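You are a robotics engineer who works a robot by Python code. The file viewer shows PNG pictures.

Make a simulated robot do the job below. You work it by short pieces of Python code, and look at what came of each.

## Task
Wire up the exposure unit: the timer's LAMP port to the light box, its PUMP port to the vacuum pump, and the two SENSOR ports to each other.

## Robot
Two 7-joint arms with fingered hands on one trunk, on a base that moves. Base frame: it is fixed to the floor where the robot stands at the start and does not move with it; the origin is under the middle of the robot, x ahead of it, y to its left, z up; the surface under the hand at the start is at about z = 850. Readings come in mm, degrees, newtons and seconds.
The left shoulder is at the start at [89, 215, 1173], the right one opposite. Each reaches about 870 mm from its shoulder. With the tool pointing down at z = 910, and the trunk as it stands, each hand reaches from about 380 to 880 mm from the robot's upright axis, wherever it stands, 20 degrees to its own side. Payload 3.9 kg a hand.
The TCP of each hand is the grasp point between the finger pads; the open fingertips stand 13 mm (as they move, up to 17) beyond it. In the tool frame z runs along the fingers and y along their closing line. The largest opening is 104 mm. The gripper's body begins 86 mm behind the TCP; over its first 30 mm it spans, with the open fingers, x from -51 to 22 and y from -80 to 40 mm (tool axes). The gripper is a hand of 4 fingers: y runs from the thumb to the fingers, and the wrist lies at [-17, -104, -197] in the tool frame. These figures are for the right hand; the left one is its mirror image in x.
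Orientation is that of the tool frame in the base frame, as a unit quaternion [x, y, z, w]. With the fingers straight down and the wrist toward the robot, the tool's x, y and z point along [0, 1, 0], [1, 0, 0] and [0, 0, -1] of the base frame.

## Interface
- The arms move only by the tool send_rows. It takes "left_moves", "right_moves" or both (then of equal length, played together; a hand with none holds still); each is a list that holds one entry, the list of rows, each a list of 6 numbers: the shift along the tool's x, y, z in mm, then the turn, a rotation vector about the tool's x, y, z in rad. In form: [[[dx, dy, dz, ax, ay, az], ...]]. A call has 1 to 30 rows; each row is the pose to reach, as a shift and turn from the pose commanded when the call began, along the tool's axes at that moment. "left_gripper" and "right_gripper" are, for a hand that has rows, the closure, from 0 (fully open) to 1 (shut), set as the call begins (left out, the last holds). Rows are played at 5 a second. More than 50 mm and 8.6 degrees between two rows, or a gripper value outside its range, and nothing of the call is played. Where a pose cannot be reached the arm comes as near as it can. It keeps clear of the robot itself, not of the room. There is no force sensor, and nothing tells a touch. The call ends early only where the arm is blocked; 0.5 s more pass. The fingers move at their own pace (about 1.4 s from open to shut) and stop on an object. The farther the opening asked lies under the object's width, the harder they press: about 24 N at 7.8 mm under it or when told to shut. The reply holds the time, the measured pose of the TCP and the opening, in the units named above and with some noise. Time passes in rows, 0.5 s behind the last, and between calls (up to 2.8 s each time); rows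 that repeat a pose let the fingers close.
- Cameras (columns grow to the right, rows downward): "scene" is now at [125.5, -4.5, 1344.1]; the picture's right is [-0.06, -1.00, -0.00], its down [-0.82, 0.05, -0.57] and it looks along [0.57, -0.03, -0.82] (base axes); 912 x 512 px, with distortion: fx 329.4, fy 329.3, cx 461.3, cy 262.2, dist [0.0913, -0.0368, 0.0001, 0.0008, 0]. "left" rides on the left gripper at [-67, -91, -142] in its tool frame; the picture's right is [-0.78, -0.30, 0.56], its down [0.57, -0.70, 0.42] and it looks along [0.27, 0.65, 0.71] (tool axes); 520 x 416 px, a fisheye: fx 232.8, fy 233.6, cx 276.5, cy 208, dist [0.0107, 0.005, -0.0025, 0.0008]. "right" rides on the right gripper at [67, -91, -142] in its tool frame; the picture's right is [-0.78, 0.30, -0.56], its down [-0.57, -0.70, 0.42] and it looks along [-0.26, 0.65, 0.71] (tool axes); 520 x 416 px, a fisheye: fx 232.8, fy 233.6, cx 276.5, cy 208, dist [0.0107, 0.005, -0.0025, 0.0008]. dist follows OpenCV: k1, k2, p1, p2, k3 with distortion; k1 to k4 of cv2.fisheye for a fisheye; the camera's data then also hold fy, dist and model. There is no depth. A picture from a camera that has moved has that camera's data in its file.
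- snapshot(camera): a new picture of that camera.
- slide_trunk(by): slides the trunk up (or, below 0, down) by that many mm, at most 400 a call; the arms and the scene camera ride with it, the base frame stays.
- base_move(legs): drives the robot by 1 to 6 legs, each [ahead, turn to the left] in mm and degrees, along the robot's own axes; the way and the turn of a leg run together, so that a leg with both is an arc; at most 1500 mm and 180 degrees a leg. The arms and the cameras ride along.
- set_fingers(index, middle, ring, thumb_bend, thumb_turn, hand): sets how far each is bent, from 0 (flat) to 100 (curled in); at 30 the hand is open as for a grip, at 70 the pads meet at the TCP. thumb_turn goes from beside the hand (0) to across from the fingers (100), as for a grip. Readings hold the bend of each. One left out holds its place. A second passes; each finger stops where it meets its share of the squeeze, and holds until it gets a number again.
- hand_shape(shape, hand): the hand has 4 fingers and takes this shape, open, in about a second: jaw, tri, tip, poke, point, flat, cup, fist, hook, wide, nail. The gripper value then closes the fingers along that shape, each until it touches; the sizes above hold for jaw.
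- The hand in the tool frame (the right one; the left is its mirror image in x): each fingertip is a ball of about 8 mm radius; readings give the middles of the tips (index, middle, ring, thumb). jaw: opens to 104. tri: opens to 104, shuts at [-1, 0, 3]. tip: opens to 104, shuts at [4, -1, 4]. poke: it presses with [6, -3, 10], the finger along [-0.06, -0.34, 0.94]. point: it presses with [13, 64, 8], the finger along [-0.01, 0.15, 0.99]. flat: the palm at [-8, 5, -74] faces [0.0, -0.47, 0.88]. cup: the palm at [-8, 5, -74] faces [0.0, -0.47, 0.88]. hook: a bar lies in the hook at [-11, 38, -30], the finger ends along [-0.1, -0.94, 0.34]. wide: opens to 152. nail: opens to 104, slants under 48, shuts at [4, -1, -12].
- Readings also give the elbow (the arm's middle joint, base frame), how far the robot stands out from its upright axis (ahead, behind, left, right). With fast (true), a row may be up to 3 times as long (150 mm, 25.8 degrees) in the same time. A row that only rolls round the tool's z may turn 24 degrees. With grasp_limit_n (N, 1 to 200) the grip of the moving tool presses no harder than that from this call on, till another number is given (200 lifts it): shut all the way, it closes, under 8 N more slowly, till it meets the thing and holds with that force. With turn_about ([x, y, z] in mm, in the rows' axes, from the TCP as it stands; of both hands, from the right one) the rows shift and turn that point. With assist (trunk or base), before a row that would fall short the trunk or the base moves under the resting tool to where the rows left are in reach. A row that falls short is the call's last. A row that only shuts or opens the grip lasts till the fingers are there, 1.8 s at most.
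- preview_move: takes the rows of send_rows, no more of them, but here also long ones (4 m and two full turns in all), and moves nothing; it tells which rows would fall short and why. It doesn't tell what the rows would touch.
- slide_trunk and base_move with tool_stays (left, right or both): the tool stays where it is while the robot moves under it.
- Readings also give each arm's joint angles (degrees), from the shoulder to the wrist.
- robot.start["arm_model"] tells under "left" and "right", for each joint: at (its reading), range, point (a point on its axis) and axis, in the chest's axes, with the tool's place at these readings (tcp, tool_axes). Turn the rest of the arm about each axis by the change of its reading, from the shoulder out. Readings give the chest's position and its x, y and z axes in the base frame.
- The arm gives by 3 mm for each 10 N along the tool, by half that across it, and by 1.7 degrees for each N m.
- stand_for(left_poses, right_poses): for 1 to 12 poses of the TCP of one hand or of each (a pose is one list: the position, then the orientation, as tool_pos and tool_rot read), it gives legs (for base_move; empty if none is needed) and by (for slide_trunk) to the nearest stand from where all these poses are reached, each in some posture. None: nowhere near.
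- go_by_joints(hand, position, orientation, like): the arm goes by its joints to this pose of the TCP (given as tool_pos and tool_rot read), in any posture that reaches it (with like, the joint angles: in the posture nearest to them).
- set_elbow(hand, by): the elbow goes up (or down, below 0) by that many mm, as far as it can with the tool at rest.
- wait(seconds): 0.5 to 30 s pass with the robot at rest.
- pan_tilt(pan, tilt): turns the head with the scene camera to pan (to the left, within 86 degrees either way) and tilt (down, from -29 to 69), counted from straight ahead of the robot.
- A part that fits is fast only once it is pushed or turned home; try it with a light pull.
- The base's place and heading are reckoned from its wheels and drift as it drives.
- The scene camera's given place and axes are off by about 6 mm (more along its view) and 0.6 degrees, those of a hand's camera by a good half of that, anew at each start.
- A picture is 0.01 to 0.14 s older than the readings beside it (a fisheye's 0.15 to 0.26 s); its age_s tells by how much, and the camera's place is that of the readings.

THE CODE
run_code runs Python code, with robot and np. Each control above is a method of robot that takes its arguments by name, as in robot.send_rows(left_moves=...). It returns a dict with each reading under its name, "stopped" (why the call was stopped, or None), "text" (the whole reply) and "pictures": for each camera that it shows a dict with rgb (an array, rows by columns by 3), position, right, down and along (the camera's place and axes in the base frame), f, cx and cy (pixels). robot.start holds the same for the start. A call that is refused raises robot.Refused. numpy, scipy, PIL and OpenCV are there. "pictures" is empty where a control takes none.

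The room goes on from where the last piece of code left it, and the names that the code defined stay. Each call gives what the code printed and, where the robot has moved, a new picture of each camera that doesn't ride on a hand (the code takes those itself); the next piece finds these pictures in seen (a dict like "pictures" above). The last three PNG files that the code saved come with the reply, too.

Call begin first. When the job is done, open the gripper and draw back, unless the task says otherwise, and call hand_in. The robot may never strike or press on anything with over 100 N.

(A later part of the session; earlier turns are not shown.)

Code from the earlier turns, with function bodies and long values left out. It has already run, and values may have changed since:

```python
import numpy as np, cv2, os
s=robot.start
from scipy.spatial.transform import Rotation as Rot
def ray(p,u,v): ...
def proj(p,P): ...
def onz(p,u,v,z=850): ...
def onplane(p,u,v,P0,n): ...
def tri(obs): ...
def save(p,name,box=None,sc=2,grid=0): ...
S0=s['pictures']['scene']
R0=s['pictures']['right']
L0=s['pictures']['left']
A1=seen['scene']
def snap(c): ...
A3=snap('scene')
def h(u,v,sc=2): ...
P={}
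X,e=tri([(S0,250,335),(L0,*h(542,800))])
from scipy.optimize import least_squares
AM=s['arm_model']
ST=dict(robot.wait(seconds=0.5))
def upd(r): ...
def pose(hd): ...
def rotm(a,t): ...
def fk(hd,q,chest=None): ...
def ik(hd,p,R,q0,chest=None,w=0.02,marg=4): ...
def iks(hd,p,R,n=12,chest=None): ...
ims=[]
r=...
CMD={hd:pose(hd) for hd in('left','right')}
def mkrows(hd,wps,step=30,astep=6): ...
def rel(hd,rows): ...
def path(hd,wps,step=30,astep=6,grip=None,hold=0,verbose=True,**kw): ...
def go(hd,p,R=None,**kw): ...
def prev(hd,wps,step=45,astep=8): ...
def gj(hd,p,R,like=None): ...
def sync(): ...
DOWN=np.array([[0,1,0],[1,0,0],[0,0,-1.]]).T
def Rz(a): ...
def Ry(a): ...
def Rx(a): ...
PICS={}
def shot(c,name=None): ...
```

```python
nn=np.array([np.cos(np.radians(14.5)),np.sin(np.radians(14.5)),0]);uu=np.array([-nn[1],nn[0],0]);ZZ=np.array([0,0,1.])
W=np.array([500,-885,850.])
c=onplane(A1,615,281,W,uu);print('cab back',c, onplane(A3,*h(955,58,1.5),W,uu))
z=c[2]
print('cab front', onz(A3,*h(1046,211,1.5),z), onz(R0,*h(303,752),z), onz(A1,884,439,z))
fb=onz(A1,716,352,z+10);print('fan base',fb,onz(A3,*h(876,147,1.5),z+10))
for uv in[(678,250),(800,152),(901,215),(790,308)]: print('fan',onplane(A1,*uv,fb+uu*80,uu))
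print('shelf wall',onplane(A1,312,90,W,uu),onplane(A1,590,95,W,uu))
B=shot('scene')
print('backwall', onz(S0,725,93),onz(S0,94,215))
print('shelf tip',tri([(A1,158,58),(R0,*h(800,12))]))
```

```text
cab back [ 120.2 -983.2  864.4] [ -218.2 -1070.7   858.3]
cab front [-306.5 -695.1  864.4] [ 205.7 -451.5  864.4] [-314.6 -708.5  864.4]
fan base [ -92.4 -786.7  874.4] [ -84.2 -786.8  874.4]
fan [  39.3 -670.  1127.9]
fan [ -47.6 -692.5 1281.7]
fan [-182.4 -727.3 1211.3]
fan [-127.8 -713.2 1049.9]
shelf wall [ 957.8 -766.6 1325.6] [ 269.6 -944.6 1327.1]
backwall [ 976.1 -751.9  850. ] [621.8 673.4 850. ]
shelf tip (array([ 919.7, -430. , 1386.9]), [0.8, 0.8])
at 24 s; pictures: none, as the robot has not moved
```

```python
go('right',(460,-540,1040),Rz(15)@DOWN,grip=0.75)
a=shot('right','r1')
go('right',(470,-560,940),Rz(15)@DOWN)
b=shot('right','r2')
save(a,'a.png');save(b,'b.png')
print(b['position'],b['right'],b['down'],b['along'])
```

```text
right at [ 461.5 -542.7 1038. ] err [ 1.5 -2.7 -2. ] 0.38 w 27.9 q [ -5.2  67.6  37.7 105.7  82.4 -89.6 -11.9] el [74.8, -499.0, 1054.0]
right at [ 471.  -563.1  939.7] err [ 1.  -3.1 -0.3] 0.05 w 25.4 q [ -7.9  60.5  30.9 101.6  76.2 -80.2 -20.1] el [62.3, -484.9, 1015.7]
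[ 365.5 -523.7 1080.6] [ 0.5 -0.7  0.6] [-0.5 -0.7 -0.4] [ 0.7 -0.1 -0.7]
at 27 s; pictures: scene, a.png, b.png
```

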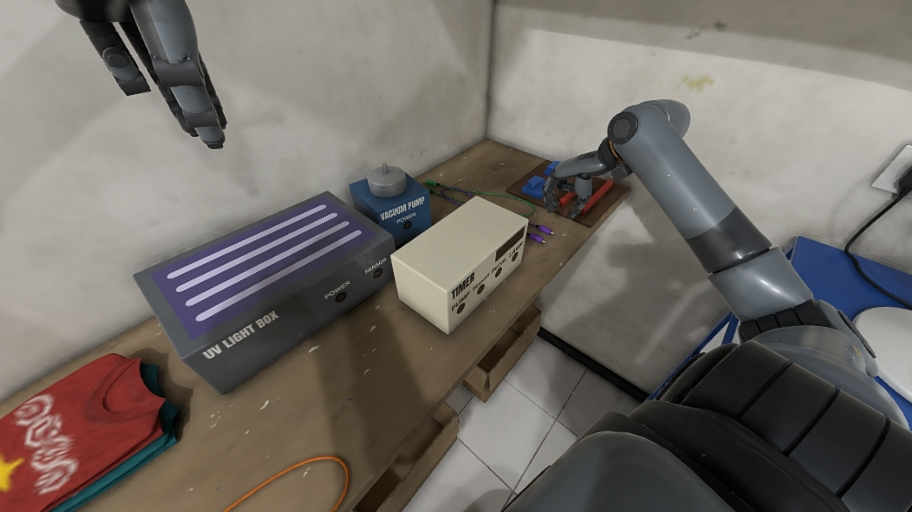

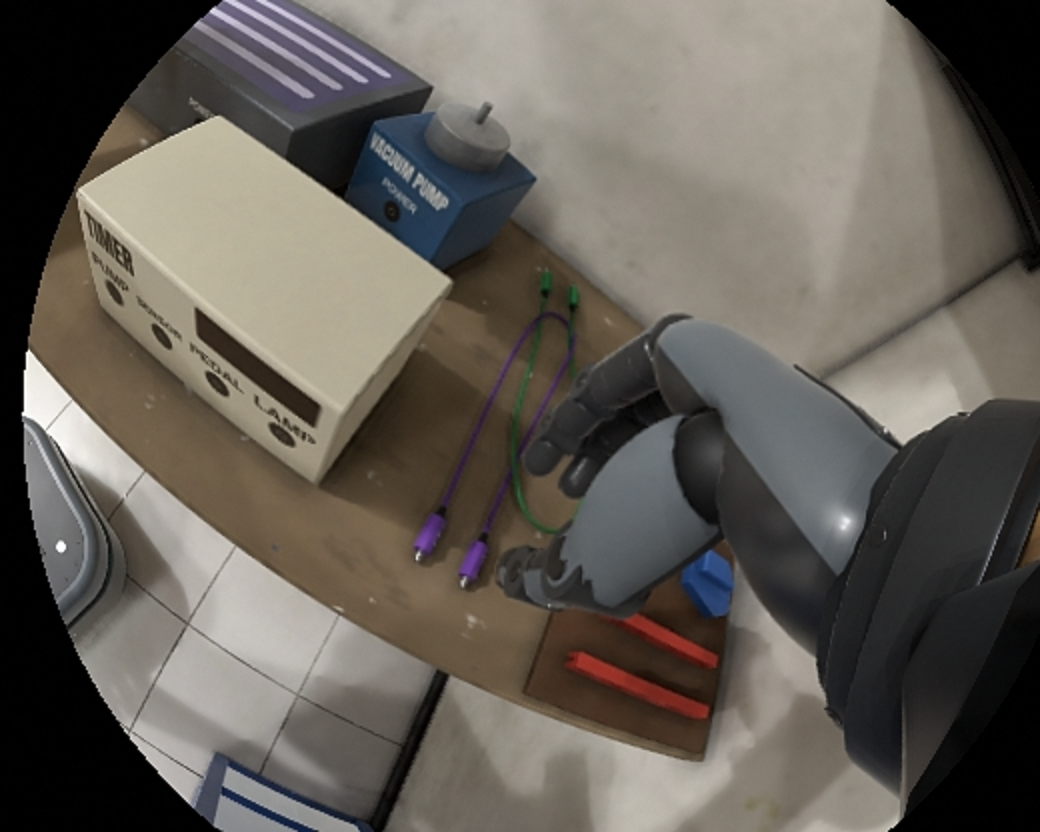

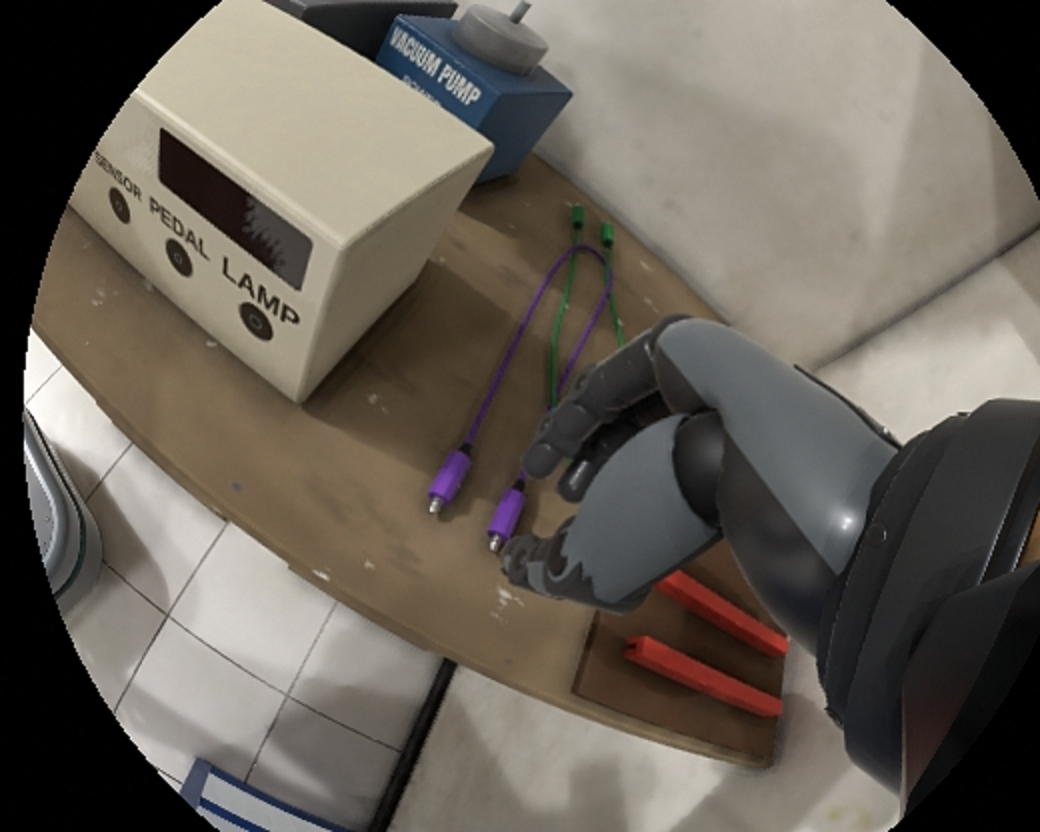

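```python
save(PICS['r2'],'a.png',(200,210,280,285),12,5)
save(PICS['r2'],'b.png',(45,85,160,210),8,5)
save(PICS['r2'],'c.png',(260,90,330,215),8,5)
for i in range(4):
    upd(robot.wait(seconds=0.5));print(ST['right_tool_pos'],ST['right_tool_rot'],ST['chest position'],ST['robot x, y, heading'])
```

```text
[471.0, -563.2, 939.9] [0.609, 0.793, 0.0, 0.0] [0.6, -0.3, 1147.1] [-0.1, -5.3, -0.1]
[471.0, -563.2, 940.0] [0.609, 0.793, 0.0, 0.0] [0.7, -0.3, 1147.1] [-0.1, -5.3, -0.1]
[471.1, -563.2, 940.0] [0.609, 0.793, 0.0, 0.0] [0.7, -0.3, 1147.1] [-0.1, -5.3, -0.1]
[471.1, -563.2, 940.0] [0.609, 0.793, 0.0, 0.0] [0.7, -0.3, 1147.1] [-0.1, -5.3, -0.1]
at 29 s; pictures: scene, a.png, b.png, c.png
```

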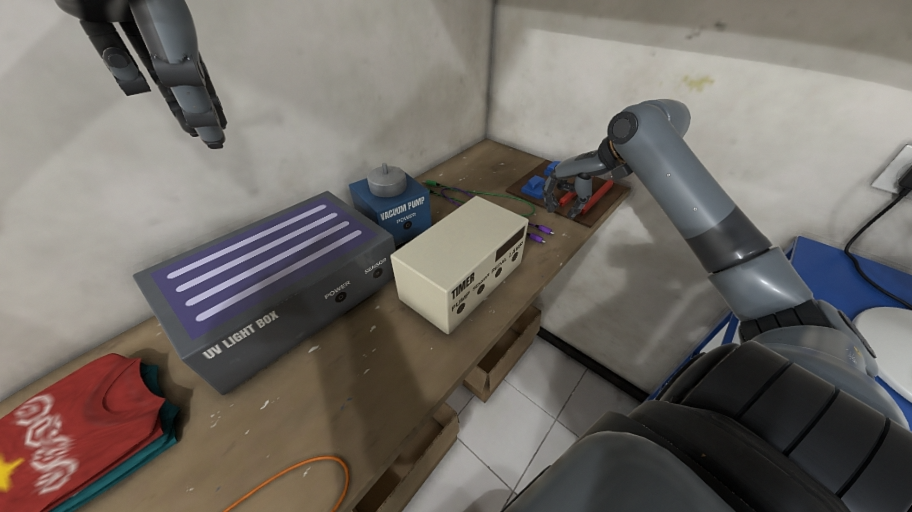

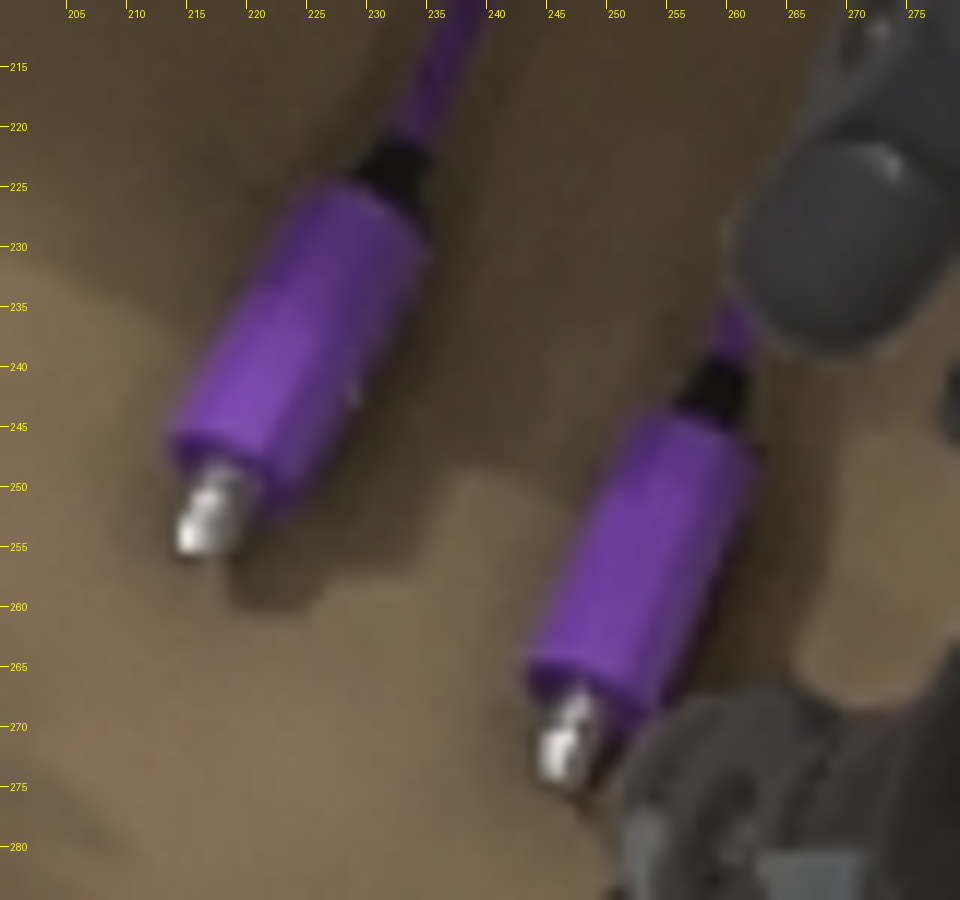

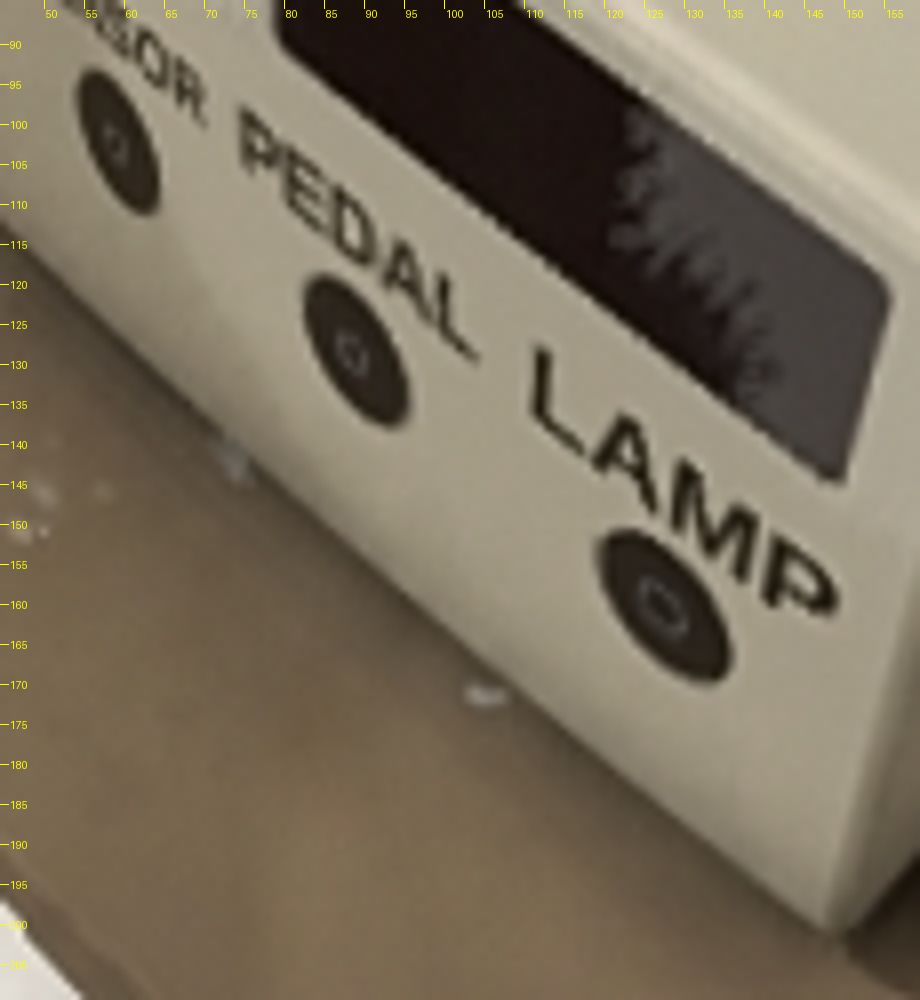

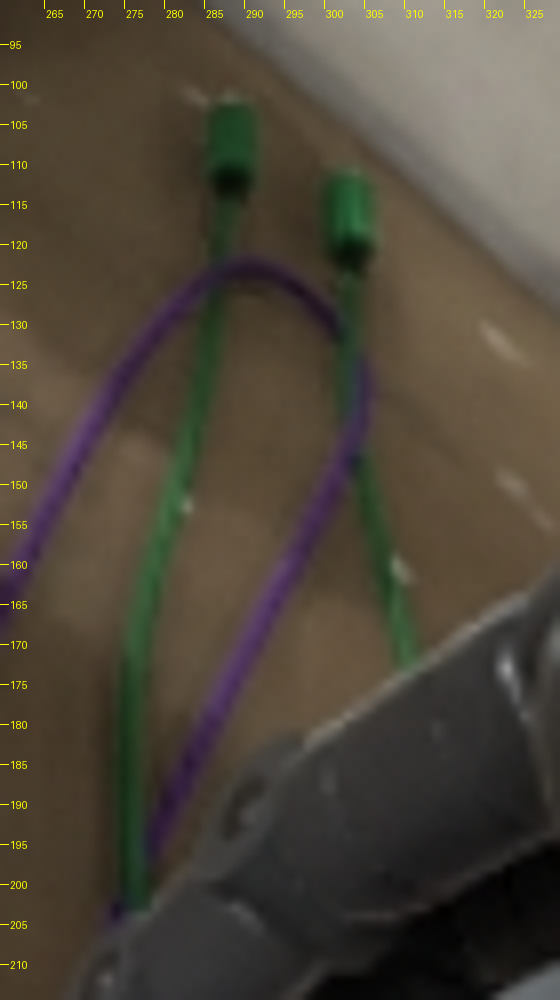

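```python
def mv(hd,p,R=None,**kw):
    CMD[hd]=pose(hd);return path(hd,[(p,R)],**kw)
def mvs(hd,wps,**kw):
    CMD[hd]=pose(hd);return path(hd,wps,**kw)
sync()
prev('left',[((560,-90,1080),DOWN),((630,-105,1010),DOWN)])
mvs('left',[((560,-90,1080),DOWN),((630,-105,1010),DOWN)])
a=shot('left','l1')
mvs('left',[((540,-120,1010),DOWN)])
b=shot('left','l2')
mvs('left',[((440,-60,1010),Rz(10)@DOWN),((440,-60,930),Rz(10)@DOWN)])
c=shot('left','l3')
save(a,'a.png');save(b,'b.png');save(c,'c.png')
```

```text
every row is in reach
left fingertips at the last pose, as now bent (base frame): [[646.0, -112.0, 1006.0], [647.0, -93.0, 1006.0], [623.0, -74.0, 1064.0], [612.0, -104.0, 1007.0]]
left at [ 630.  -102.  1012.3] err [0.  3.  2.3] 0.08 w 17.2 q [  94.9   26.4  -71.    67.8 -116.7   77.4 -117. ] el [377.1, 224.4, 1210.6]
left at [ 541.3 -122.3 1010.6] err [ 1.3 -2.3  0.6] 0.08 w 17.3 q [  96.1   28.3  -71.1   85.1 -117.3   85.  -103. ] el [376.0, 230.2, 1215.6]
left at [437.5 -61.8 928.8] err [-2.5 -1.8 -1.2] 0.35 w 17.3 q [  89.6   34.5  -77.   110.7 -122.4   94.2  -76. ] el [372.9, 272.9, 1190.9]
at 36 s; pictures: scene, a.png, b.png, c.png
```

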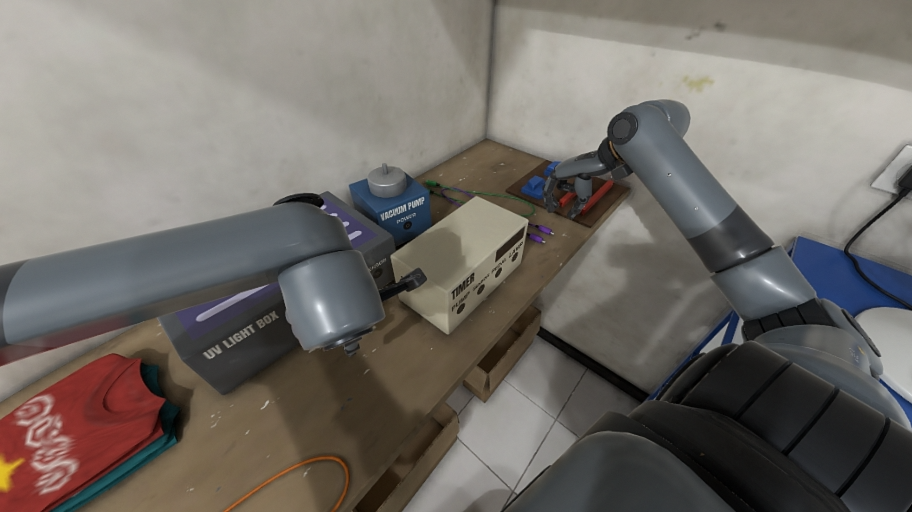

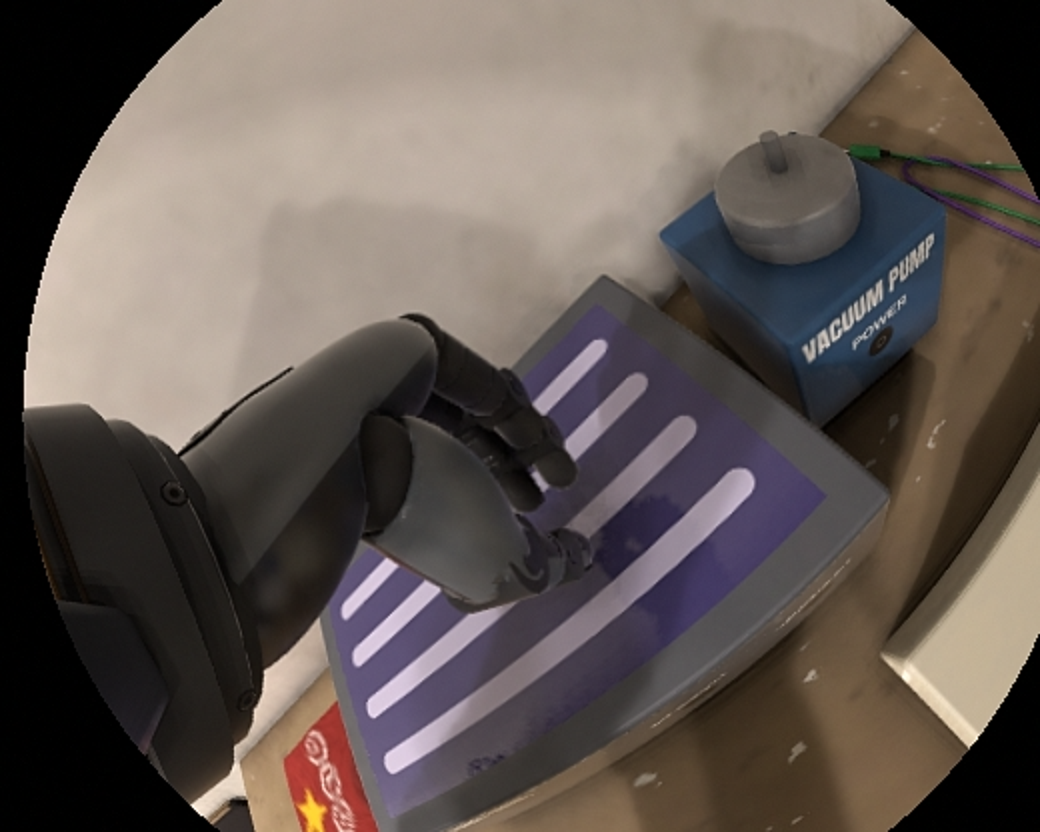

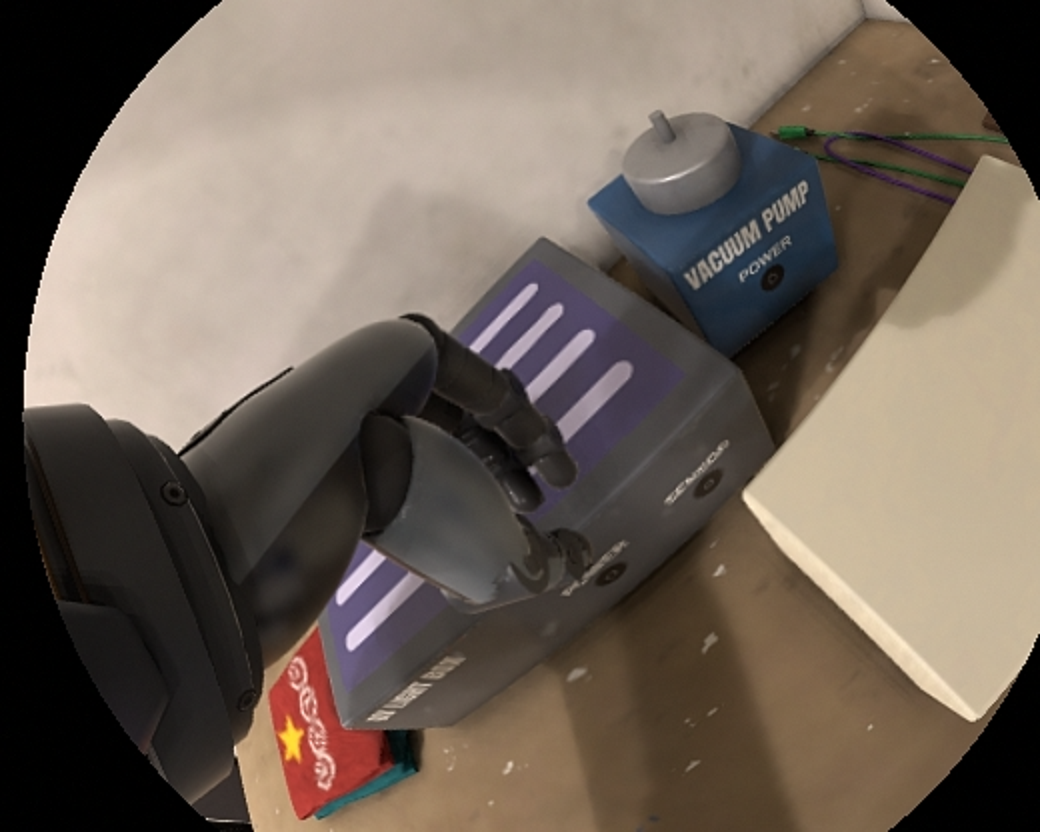

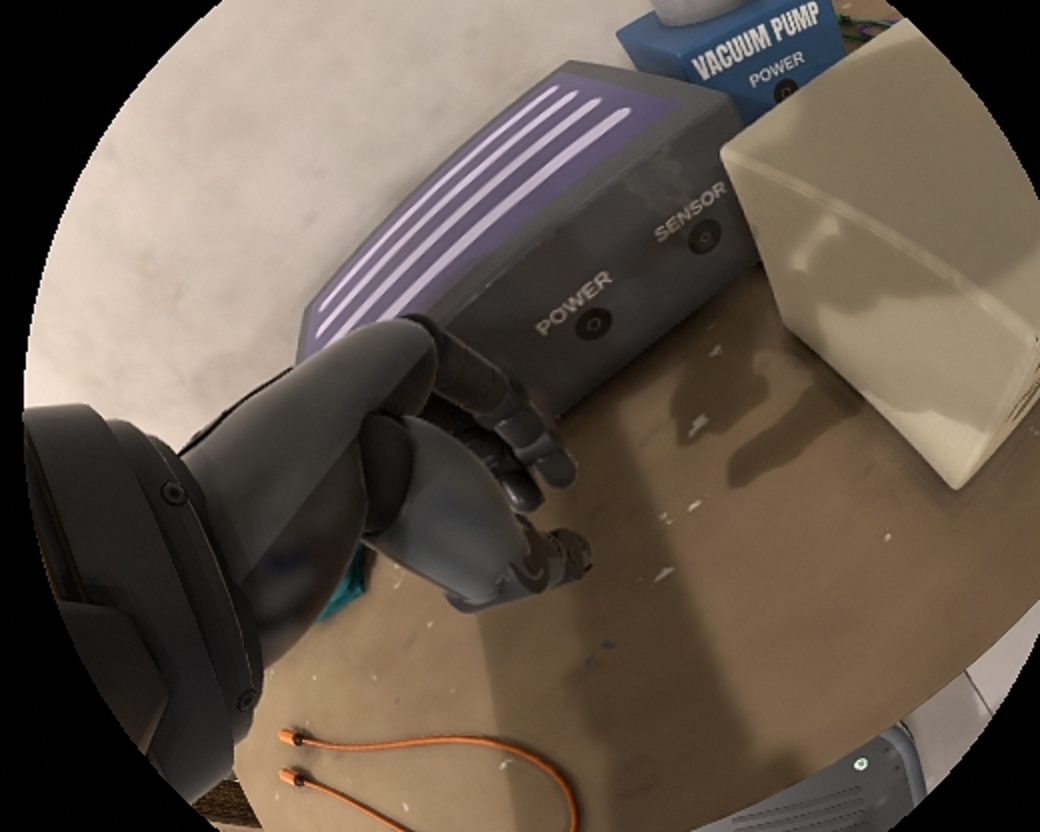

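```python
shot('scene','s1')
mvs('left',[((440,-70,960),Rz(-25)@DOWN)]);shot('left','l4')
mvs('left',[((460,-50,950),Rz(-10)@Ry(-35)@DOWN)]);shot('left','l5')
mvs('left',[((400,-110,960),Rz(-40)@Ry(-35)@DOWN)]);shot('left','l6')
mvs('left',[((420,-110,1030),Rz(-20)@DOWN)]);shot('left','l7')
mvs('left',[((420,30,1030),Rz(0)@DOWN)]);shot('left','l8')
save(np.vstack([np.hstack([PICS[k]['rgb'] for k in('l4','l5','l6')]),np.hstack([PICS[k]['rgb'] for k in('l7','l8','l3')])]),'a.png',sc=1)
```

```text
left at [441.3 -68.4 959.2] err [ 1.3  1.6 -0.8] 0.19 w 17.3 q [  89.1   46.9  -74.5  115.9 -117.5   70.9 -111.1] el [355.3, 327.2, 1204.7]
left at [458.6 -50.2 949.5] err [-1.4 -0.2 -0.5] 0.3 w 17.3 q [  90.1   40.   -88.5  132.6 -164.8   95.2  -72.5] el [368.8, 295.5, 1199.0]
left at [ 399.3 -111.5  957.3] err [-0.7 -1.5 -2.7] 0.32 w 17.3 q [ 145.1   16.2 -118.7  136.4 -163.5   67.2  -22.5] el [259.0, 116.6, 1396.5]
left at [ 424.  -106.8 1031.4] err [4.  3.2 1.4] 0.12 w 17.3 q [ 149.8   34.8 -120.5  110.4  -73.4   36.  -104. ] el [235.7, 202.9, 1434.1]
left at [ 414.2   28.  1029.6] err [-5.8 -2.  -0.4] 0.11 w 17.3 q [ 146.8   57.5 -121.3  127.8  -88.3   53.   -86.6] el [220.7, 315.0, 1421.0]
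at 47 s; pictures: scene, a.png
```

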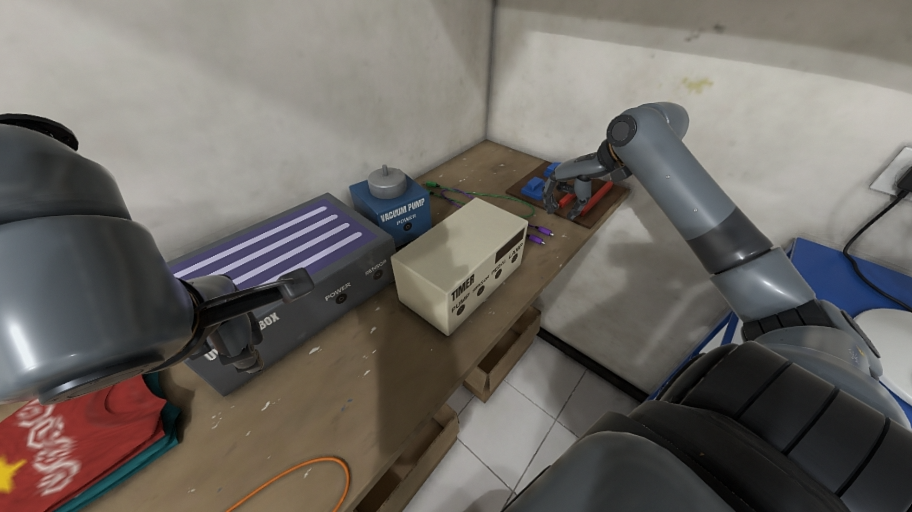

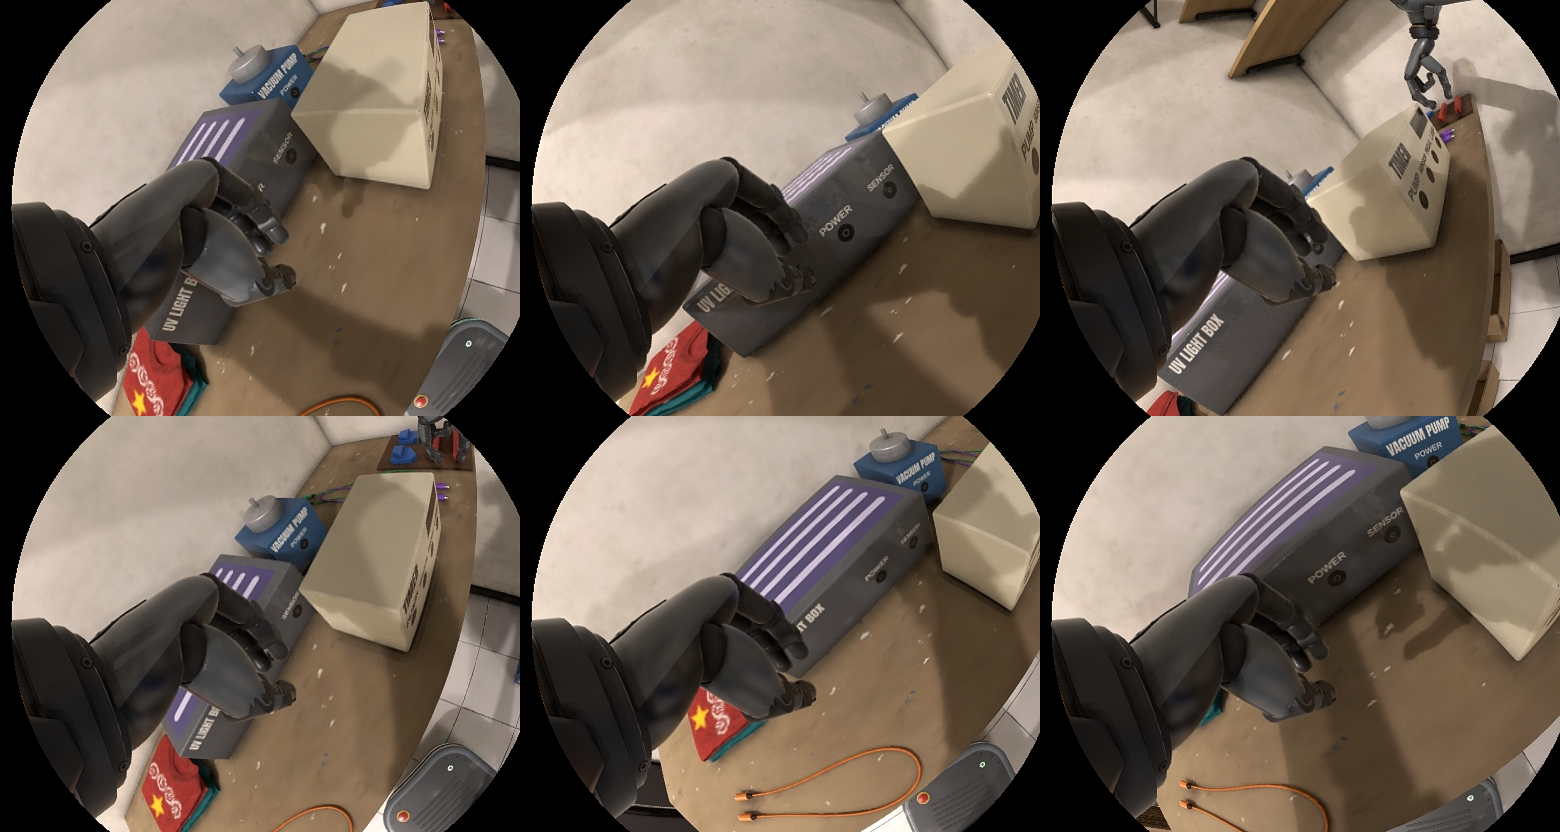

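```python
mvs('right',[((450,-560,1030),Rz(15)@DOWN),((620,-560,1020),Rz(15)@DOWN)]);shot('right','r3')
mvs('right',[((740,-560,980),Rz(5)@DOWN)]);shot('right','r4')
mvs('right',[((640,-450,1040),Rz(20)@DOWN)]);shot('right','r5')
mvs('right',[((480,-380,1040),Rz(10)@Ry(-15)@DOWN)]);shot('right','r6')
mvs('right',[((400,-440,1020),Rz(15)@Ry(-25)@DOWN),((400,-440,930),Rz(30)@Ry(-30)@DOWN)]);shot('right','r7')
mvs('right',[((390,-400,930),Rz(5)@Ry(-40)@DOWN)]);shot('right','r8')
save(np.vstack([np.hstack([PICS[k]['rgb'] for k in('r3','r4','r5')]),np.hstack([PICS[k]['rgb'] for k in('r6','r7','r8')])]),'a.png',sc=1)
```

```text
right at [ 621.3 -556.6 1021.6] err [1.3 3.4 1.6] 0.05 w 25.5 q [ 37.1  68.4  -3.1  70.1  76.2 -80.  -20.5] el [214.0, -473.9, 1098.8]
OFF 22.690306300268396 1.8982385495675507 clock: 51.6
left_tool_pos: [413.2, 27.7, 1030.0]
left_tool_rot: [0.707, 0.707, 0.001, 0.001]
left_gripper_width: 17.3
left_shape: tri
left_bend: [64.0, 63.0, 95.0, 63.0, 100.0]
left_fingertips: [[-8.4, 16.9, 3.9], [11.9, 16.3, 4.2], [30.2, -6.8, -53.6], [0.1, -17.3, 3.0]]
left_joint angles: [146.6, 57.5, -121.0, 127.7, -88.3, 53.2, -86.7]
left_elbow: [223.9, 314.7, 1416.7]
right_tool_pos: [718.0, -558.7, 985.4]
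right_tool_rot: [0.663, 0.748, 0.001, 0.0]
right_gripper_width: 25.5
right_shape: tri
right_bend: [60.0, 60.0, 95.0, 60.0, 100.0]
right_fingertips: [[8.6, 19.6, 3.5], [-11.4, 20.3, 4.0]
Traceback (most recent call last):
  File "code13", line 3, in <module>
    mvs('right',[((740,-560,980),Rz(5)@DOWN)]);shot('right','r4')
    ~~~^^^^^^^^^^^^^^^^^^^^^^^^^^^^^^^^^^^^^^^
  File "code11", line 5, in mvs
    CMD[hd]=pose(hd);return path(hd,wps,**kw)
                            ~~~~^^^^^^^^^^^^^
  File "code7", line 25, in path
    print('OFF',e,ea,r['text'][:600]);CMD[hd]=pose(hd);raise RuntimeError('move ended short')
                                                       ^^^^^^^^^^^^^^^^^^^^^^^^^^^^^^^^^^^^^^
RuntimeError: move ended short
at 52 s; pictures: scene
```

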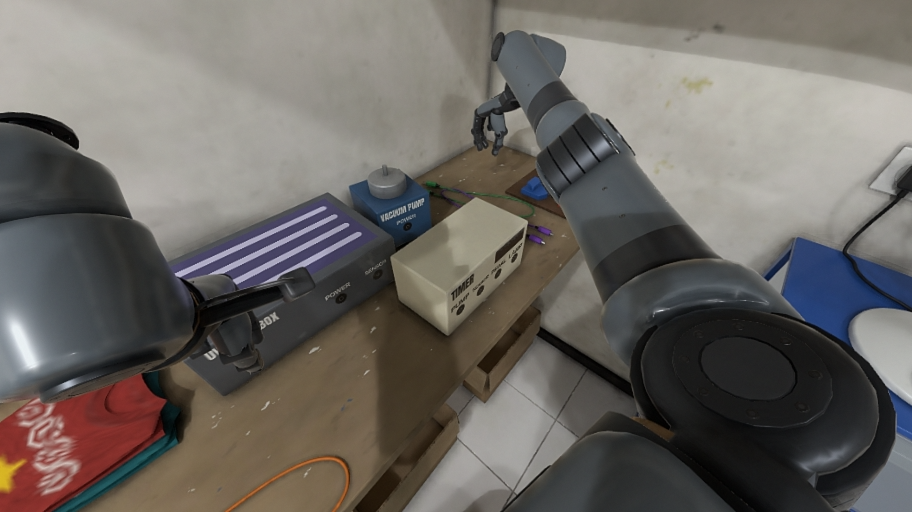

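```python
print(ST['right_joint angles'],ST['right_elbow'],ST['text'][-400:])
def mvs(hd,wps,check=True,**kw):
    CMD[hd]=pose(hd)
    if check:
        rows=mkrows(hd,wps,45,8)
        if len(rows)>30: rows=mkrows(hd,wps,140,25)
        t=robot.preview_move(**{hd+'_moves':[rel(hd,rows)]})['text']
        if not t.startswith('every row is in reach'): print(t);raise RuntimeError('preview')
    return path(hd,wps,**kw)
def mv(hd,p,R=None,**kw): return mvs(hd,[(p,R)],**kw)
def wait(t=1): return upd(robot.wait(seconds=t))
def look(c,name=None,t=1): wait(t);return shot(c,name)
look('right','r4')
mvs('right',[((640,-450,1040),Rz(10)@DOWN)]);look('right','r5')
mvs('right',[((480,-380,1040),Rz(10)@Ry(-15)@DOWN)]);look('right','r6')
save(PICS['r3'],'a.png');save(PICS['r4'],'b.png');save(PICS['r5'],'c.png')
```

```text
[72.2, 51.6, -22.8, 20.6, 66.5, -67.6, -32.0] [328.8, -380.0, 1162.8] ow 5 (row 5: the arm is stretched; short by 21.0 mm and 2.0 degrees)
right joints allow a turn about the tool's z of: [0.0, 0.0]
trunk travel left (down, up): [-604.0, 336.0]
robot x, y, heading: [-0.2, -5.3, -0.1]
stands out: [779.0, 235.0, 389.0, 636.0]
chest position: [-0.9, -0.4, 1151.5]
chest axes: [[1.0, 0.0, 0.0003], [0.0, 1.0, 0.0007], [-0.0003, -0.0007, 1.0]]
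head pan, tilt: [-35.0, 45.0]
right at [ 640.2 -448.  1046.2] err [0.2 2.  6.2] 0.41 w 25.5 q [ 37.8  55.1   2.2  87.5  57.2 -89.6  -1. ] el [245.9, -442.4, 1052.7]
right at [ 478.5 -382.6 1035. ] err [-1.5 -2.6 -5. ] 0.36 w 25.5 q [ -1.1  40.9  29.1 137.5  55.  -88.2   7.3] el [90.8, -422.4, 940.4]
at 59 s; pictures: scene, a.png, b.png, c.png
```

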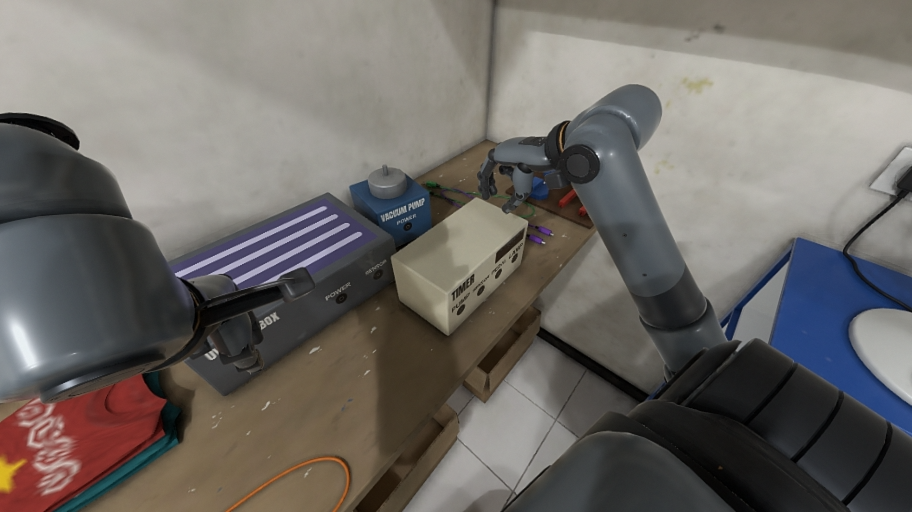

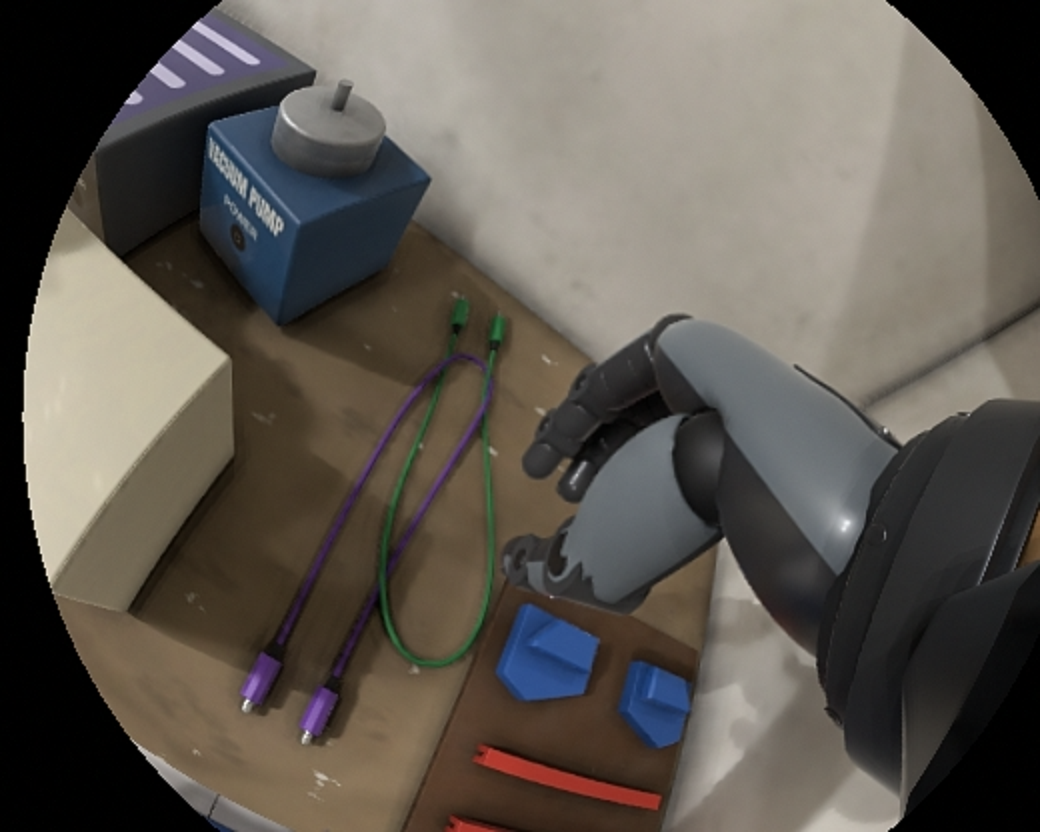

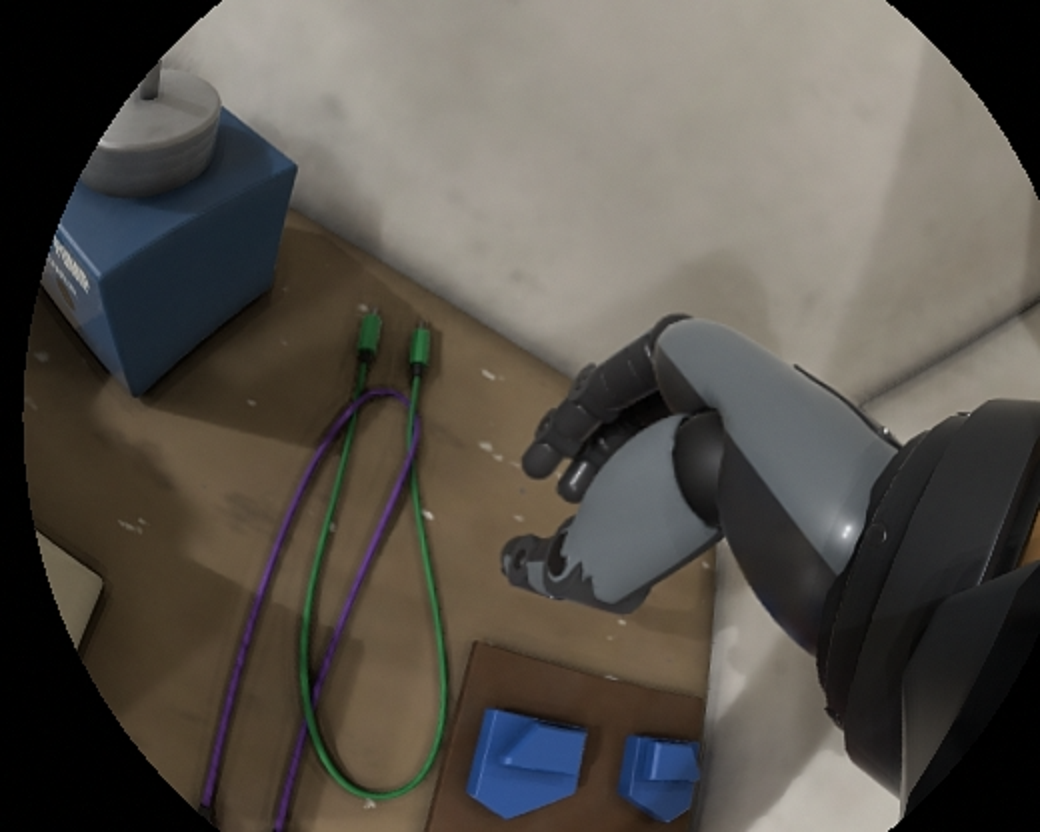

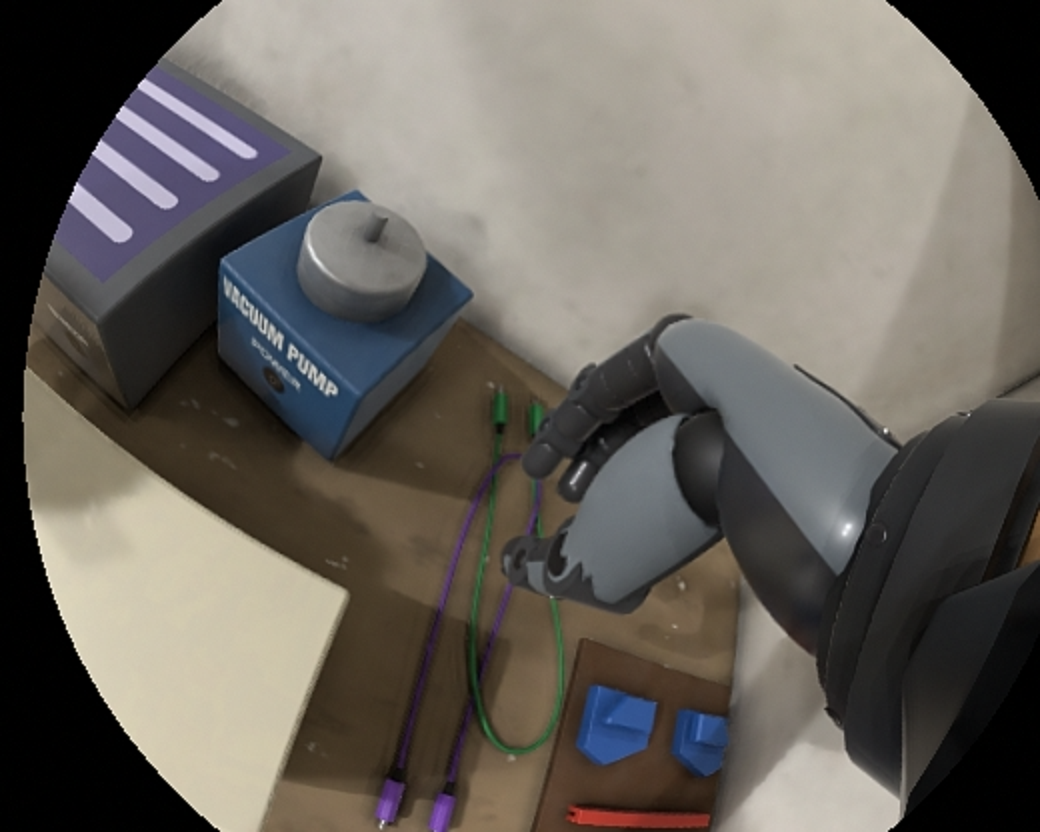

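```python
save(PICS['r4'],'a.png',(150,145,240,250),10,10)
save(PICS['r4'],'b.png',(125,290,200,390),9,10)
mvs('right',[((420,-470,1020),Rz(15)@Ry(-15)@DOWN),((410,-480,940),Rz(30)@Ry(-15)@DOWN)]);look('right','r7')
mvs('right',[((370,-400,940),Rz(35)@Ry(-5)@DOWN)]);look('right','r8')
mvs('right',[((370,-450,1000),Rz(-10)@DOWN)]);look('right','r9')
save(np.vstack([np.hstack([PICS[k]['rgb'] for k in('r6','r7')]),np.hstack([PICS[k]['rgb'] for k in('r8','r9')])]),'c.png',sc=1.4)
```

```text
right at [ 412.6 -480.5  939.6] err [ 2.6 -0.5 -0.4] 0.53 w 25.5 q [-10.1  33.1  46.6 120.7  79.9 -92.  -36.4] el [39.7, -398.5, 920.5]
right at [ 368.2 -399.   942.2] err [-1.8  1.   2.2] 0.52 w 25.5 q [-17.   32.9  40.9 138.1  77.  -97.2 -25.9] el [5.7, -396.3, 925.7]
right at [ 371.2 -450.8  997.7] err [ 1.2 -0.8 -2.3] 0.18 w 25.5 q [-17.4  41.6  41.2 143.5  54.5 -99.5  18.3] el [9.6, -428.1, 956.4]
at 68 s; pictures: scene, a.png, b.png, c.png
```

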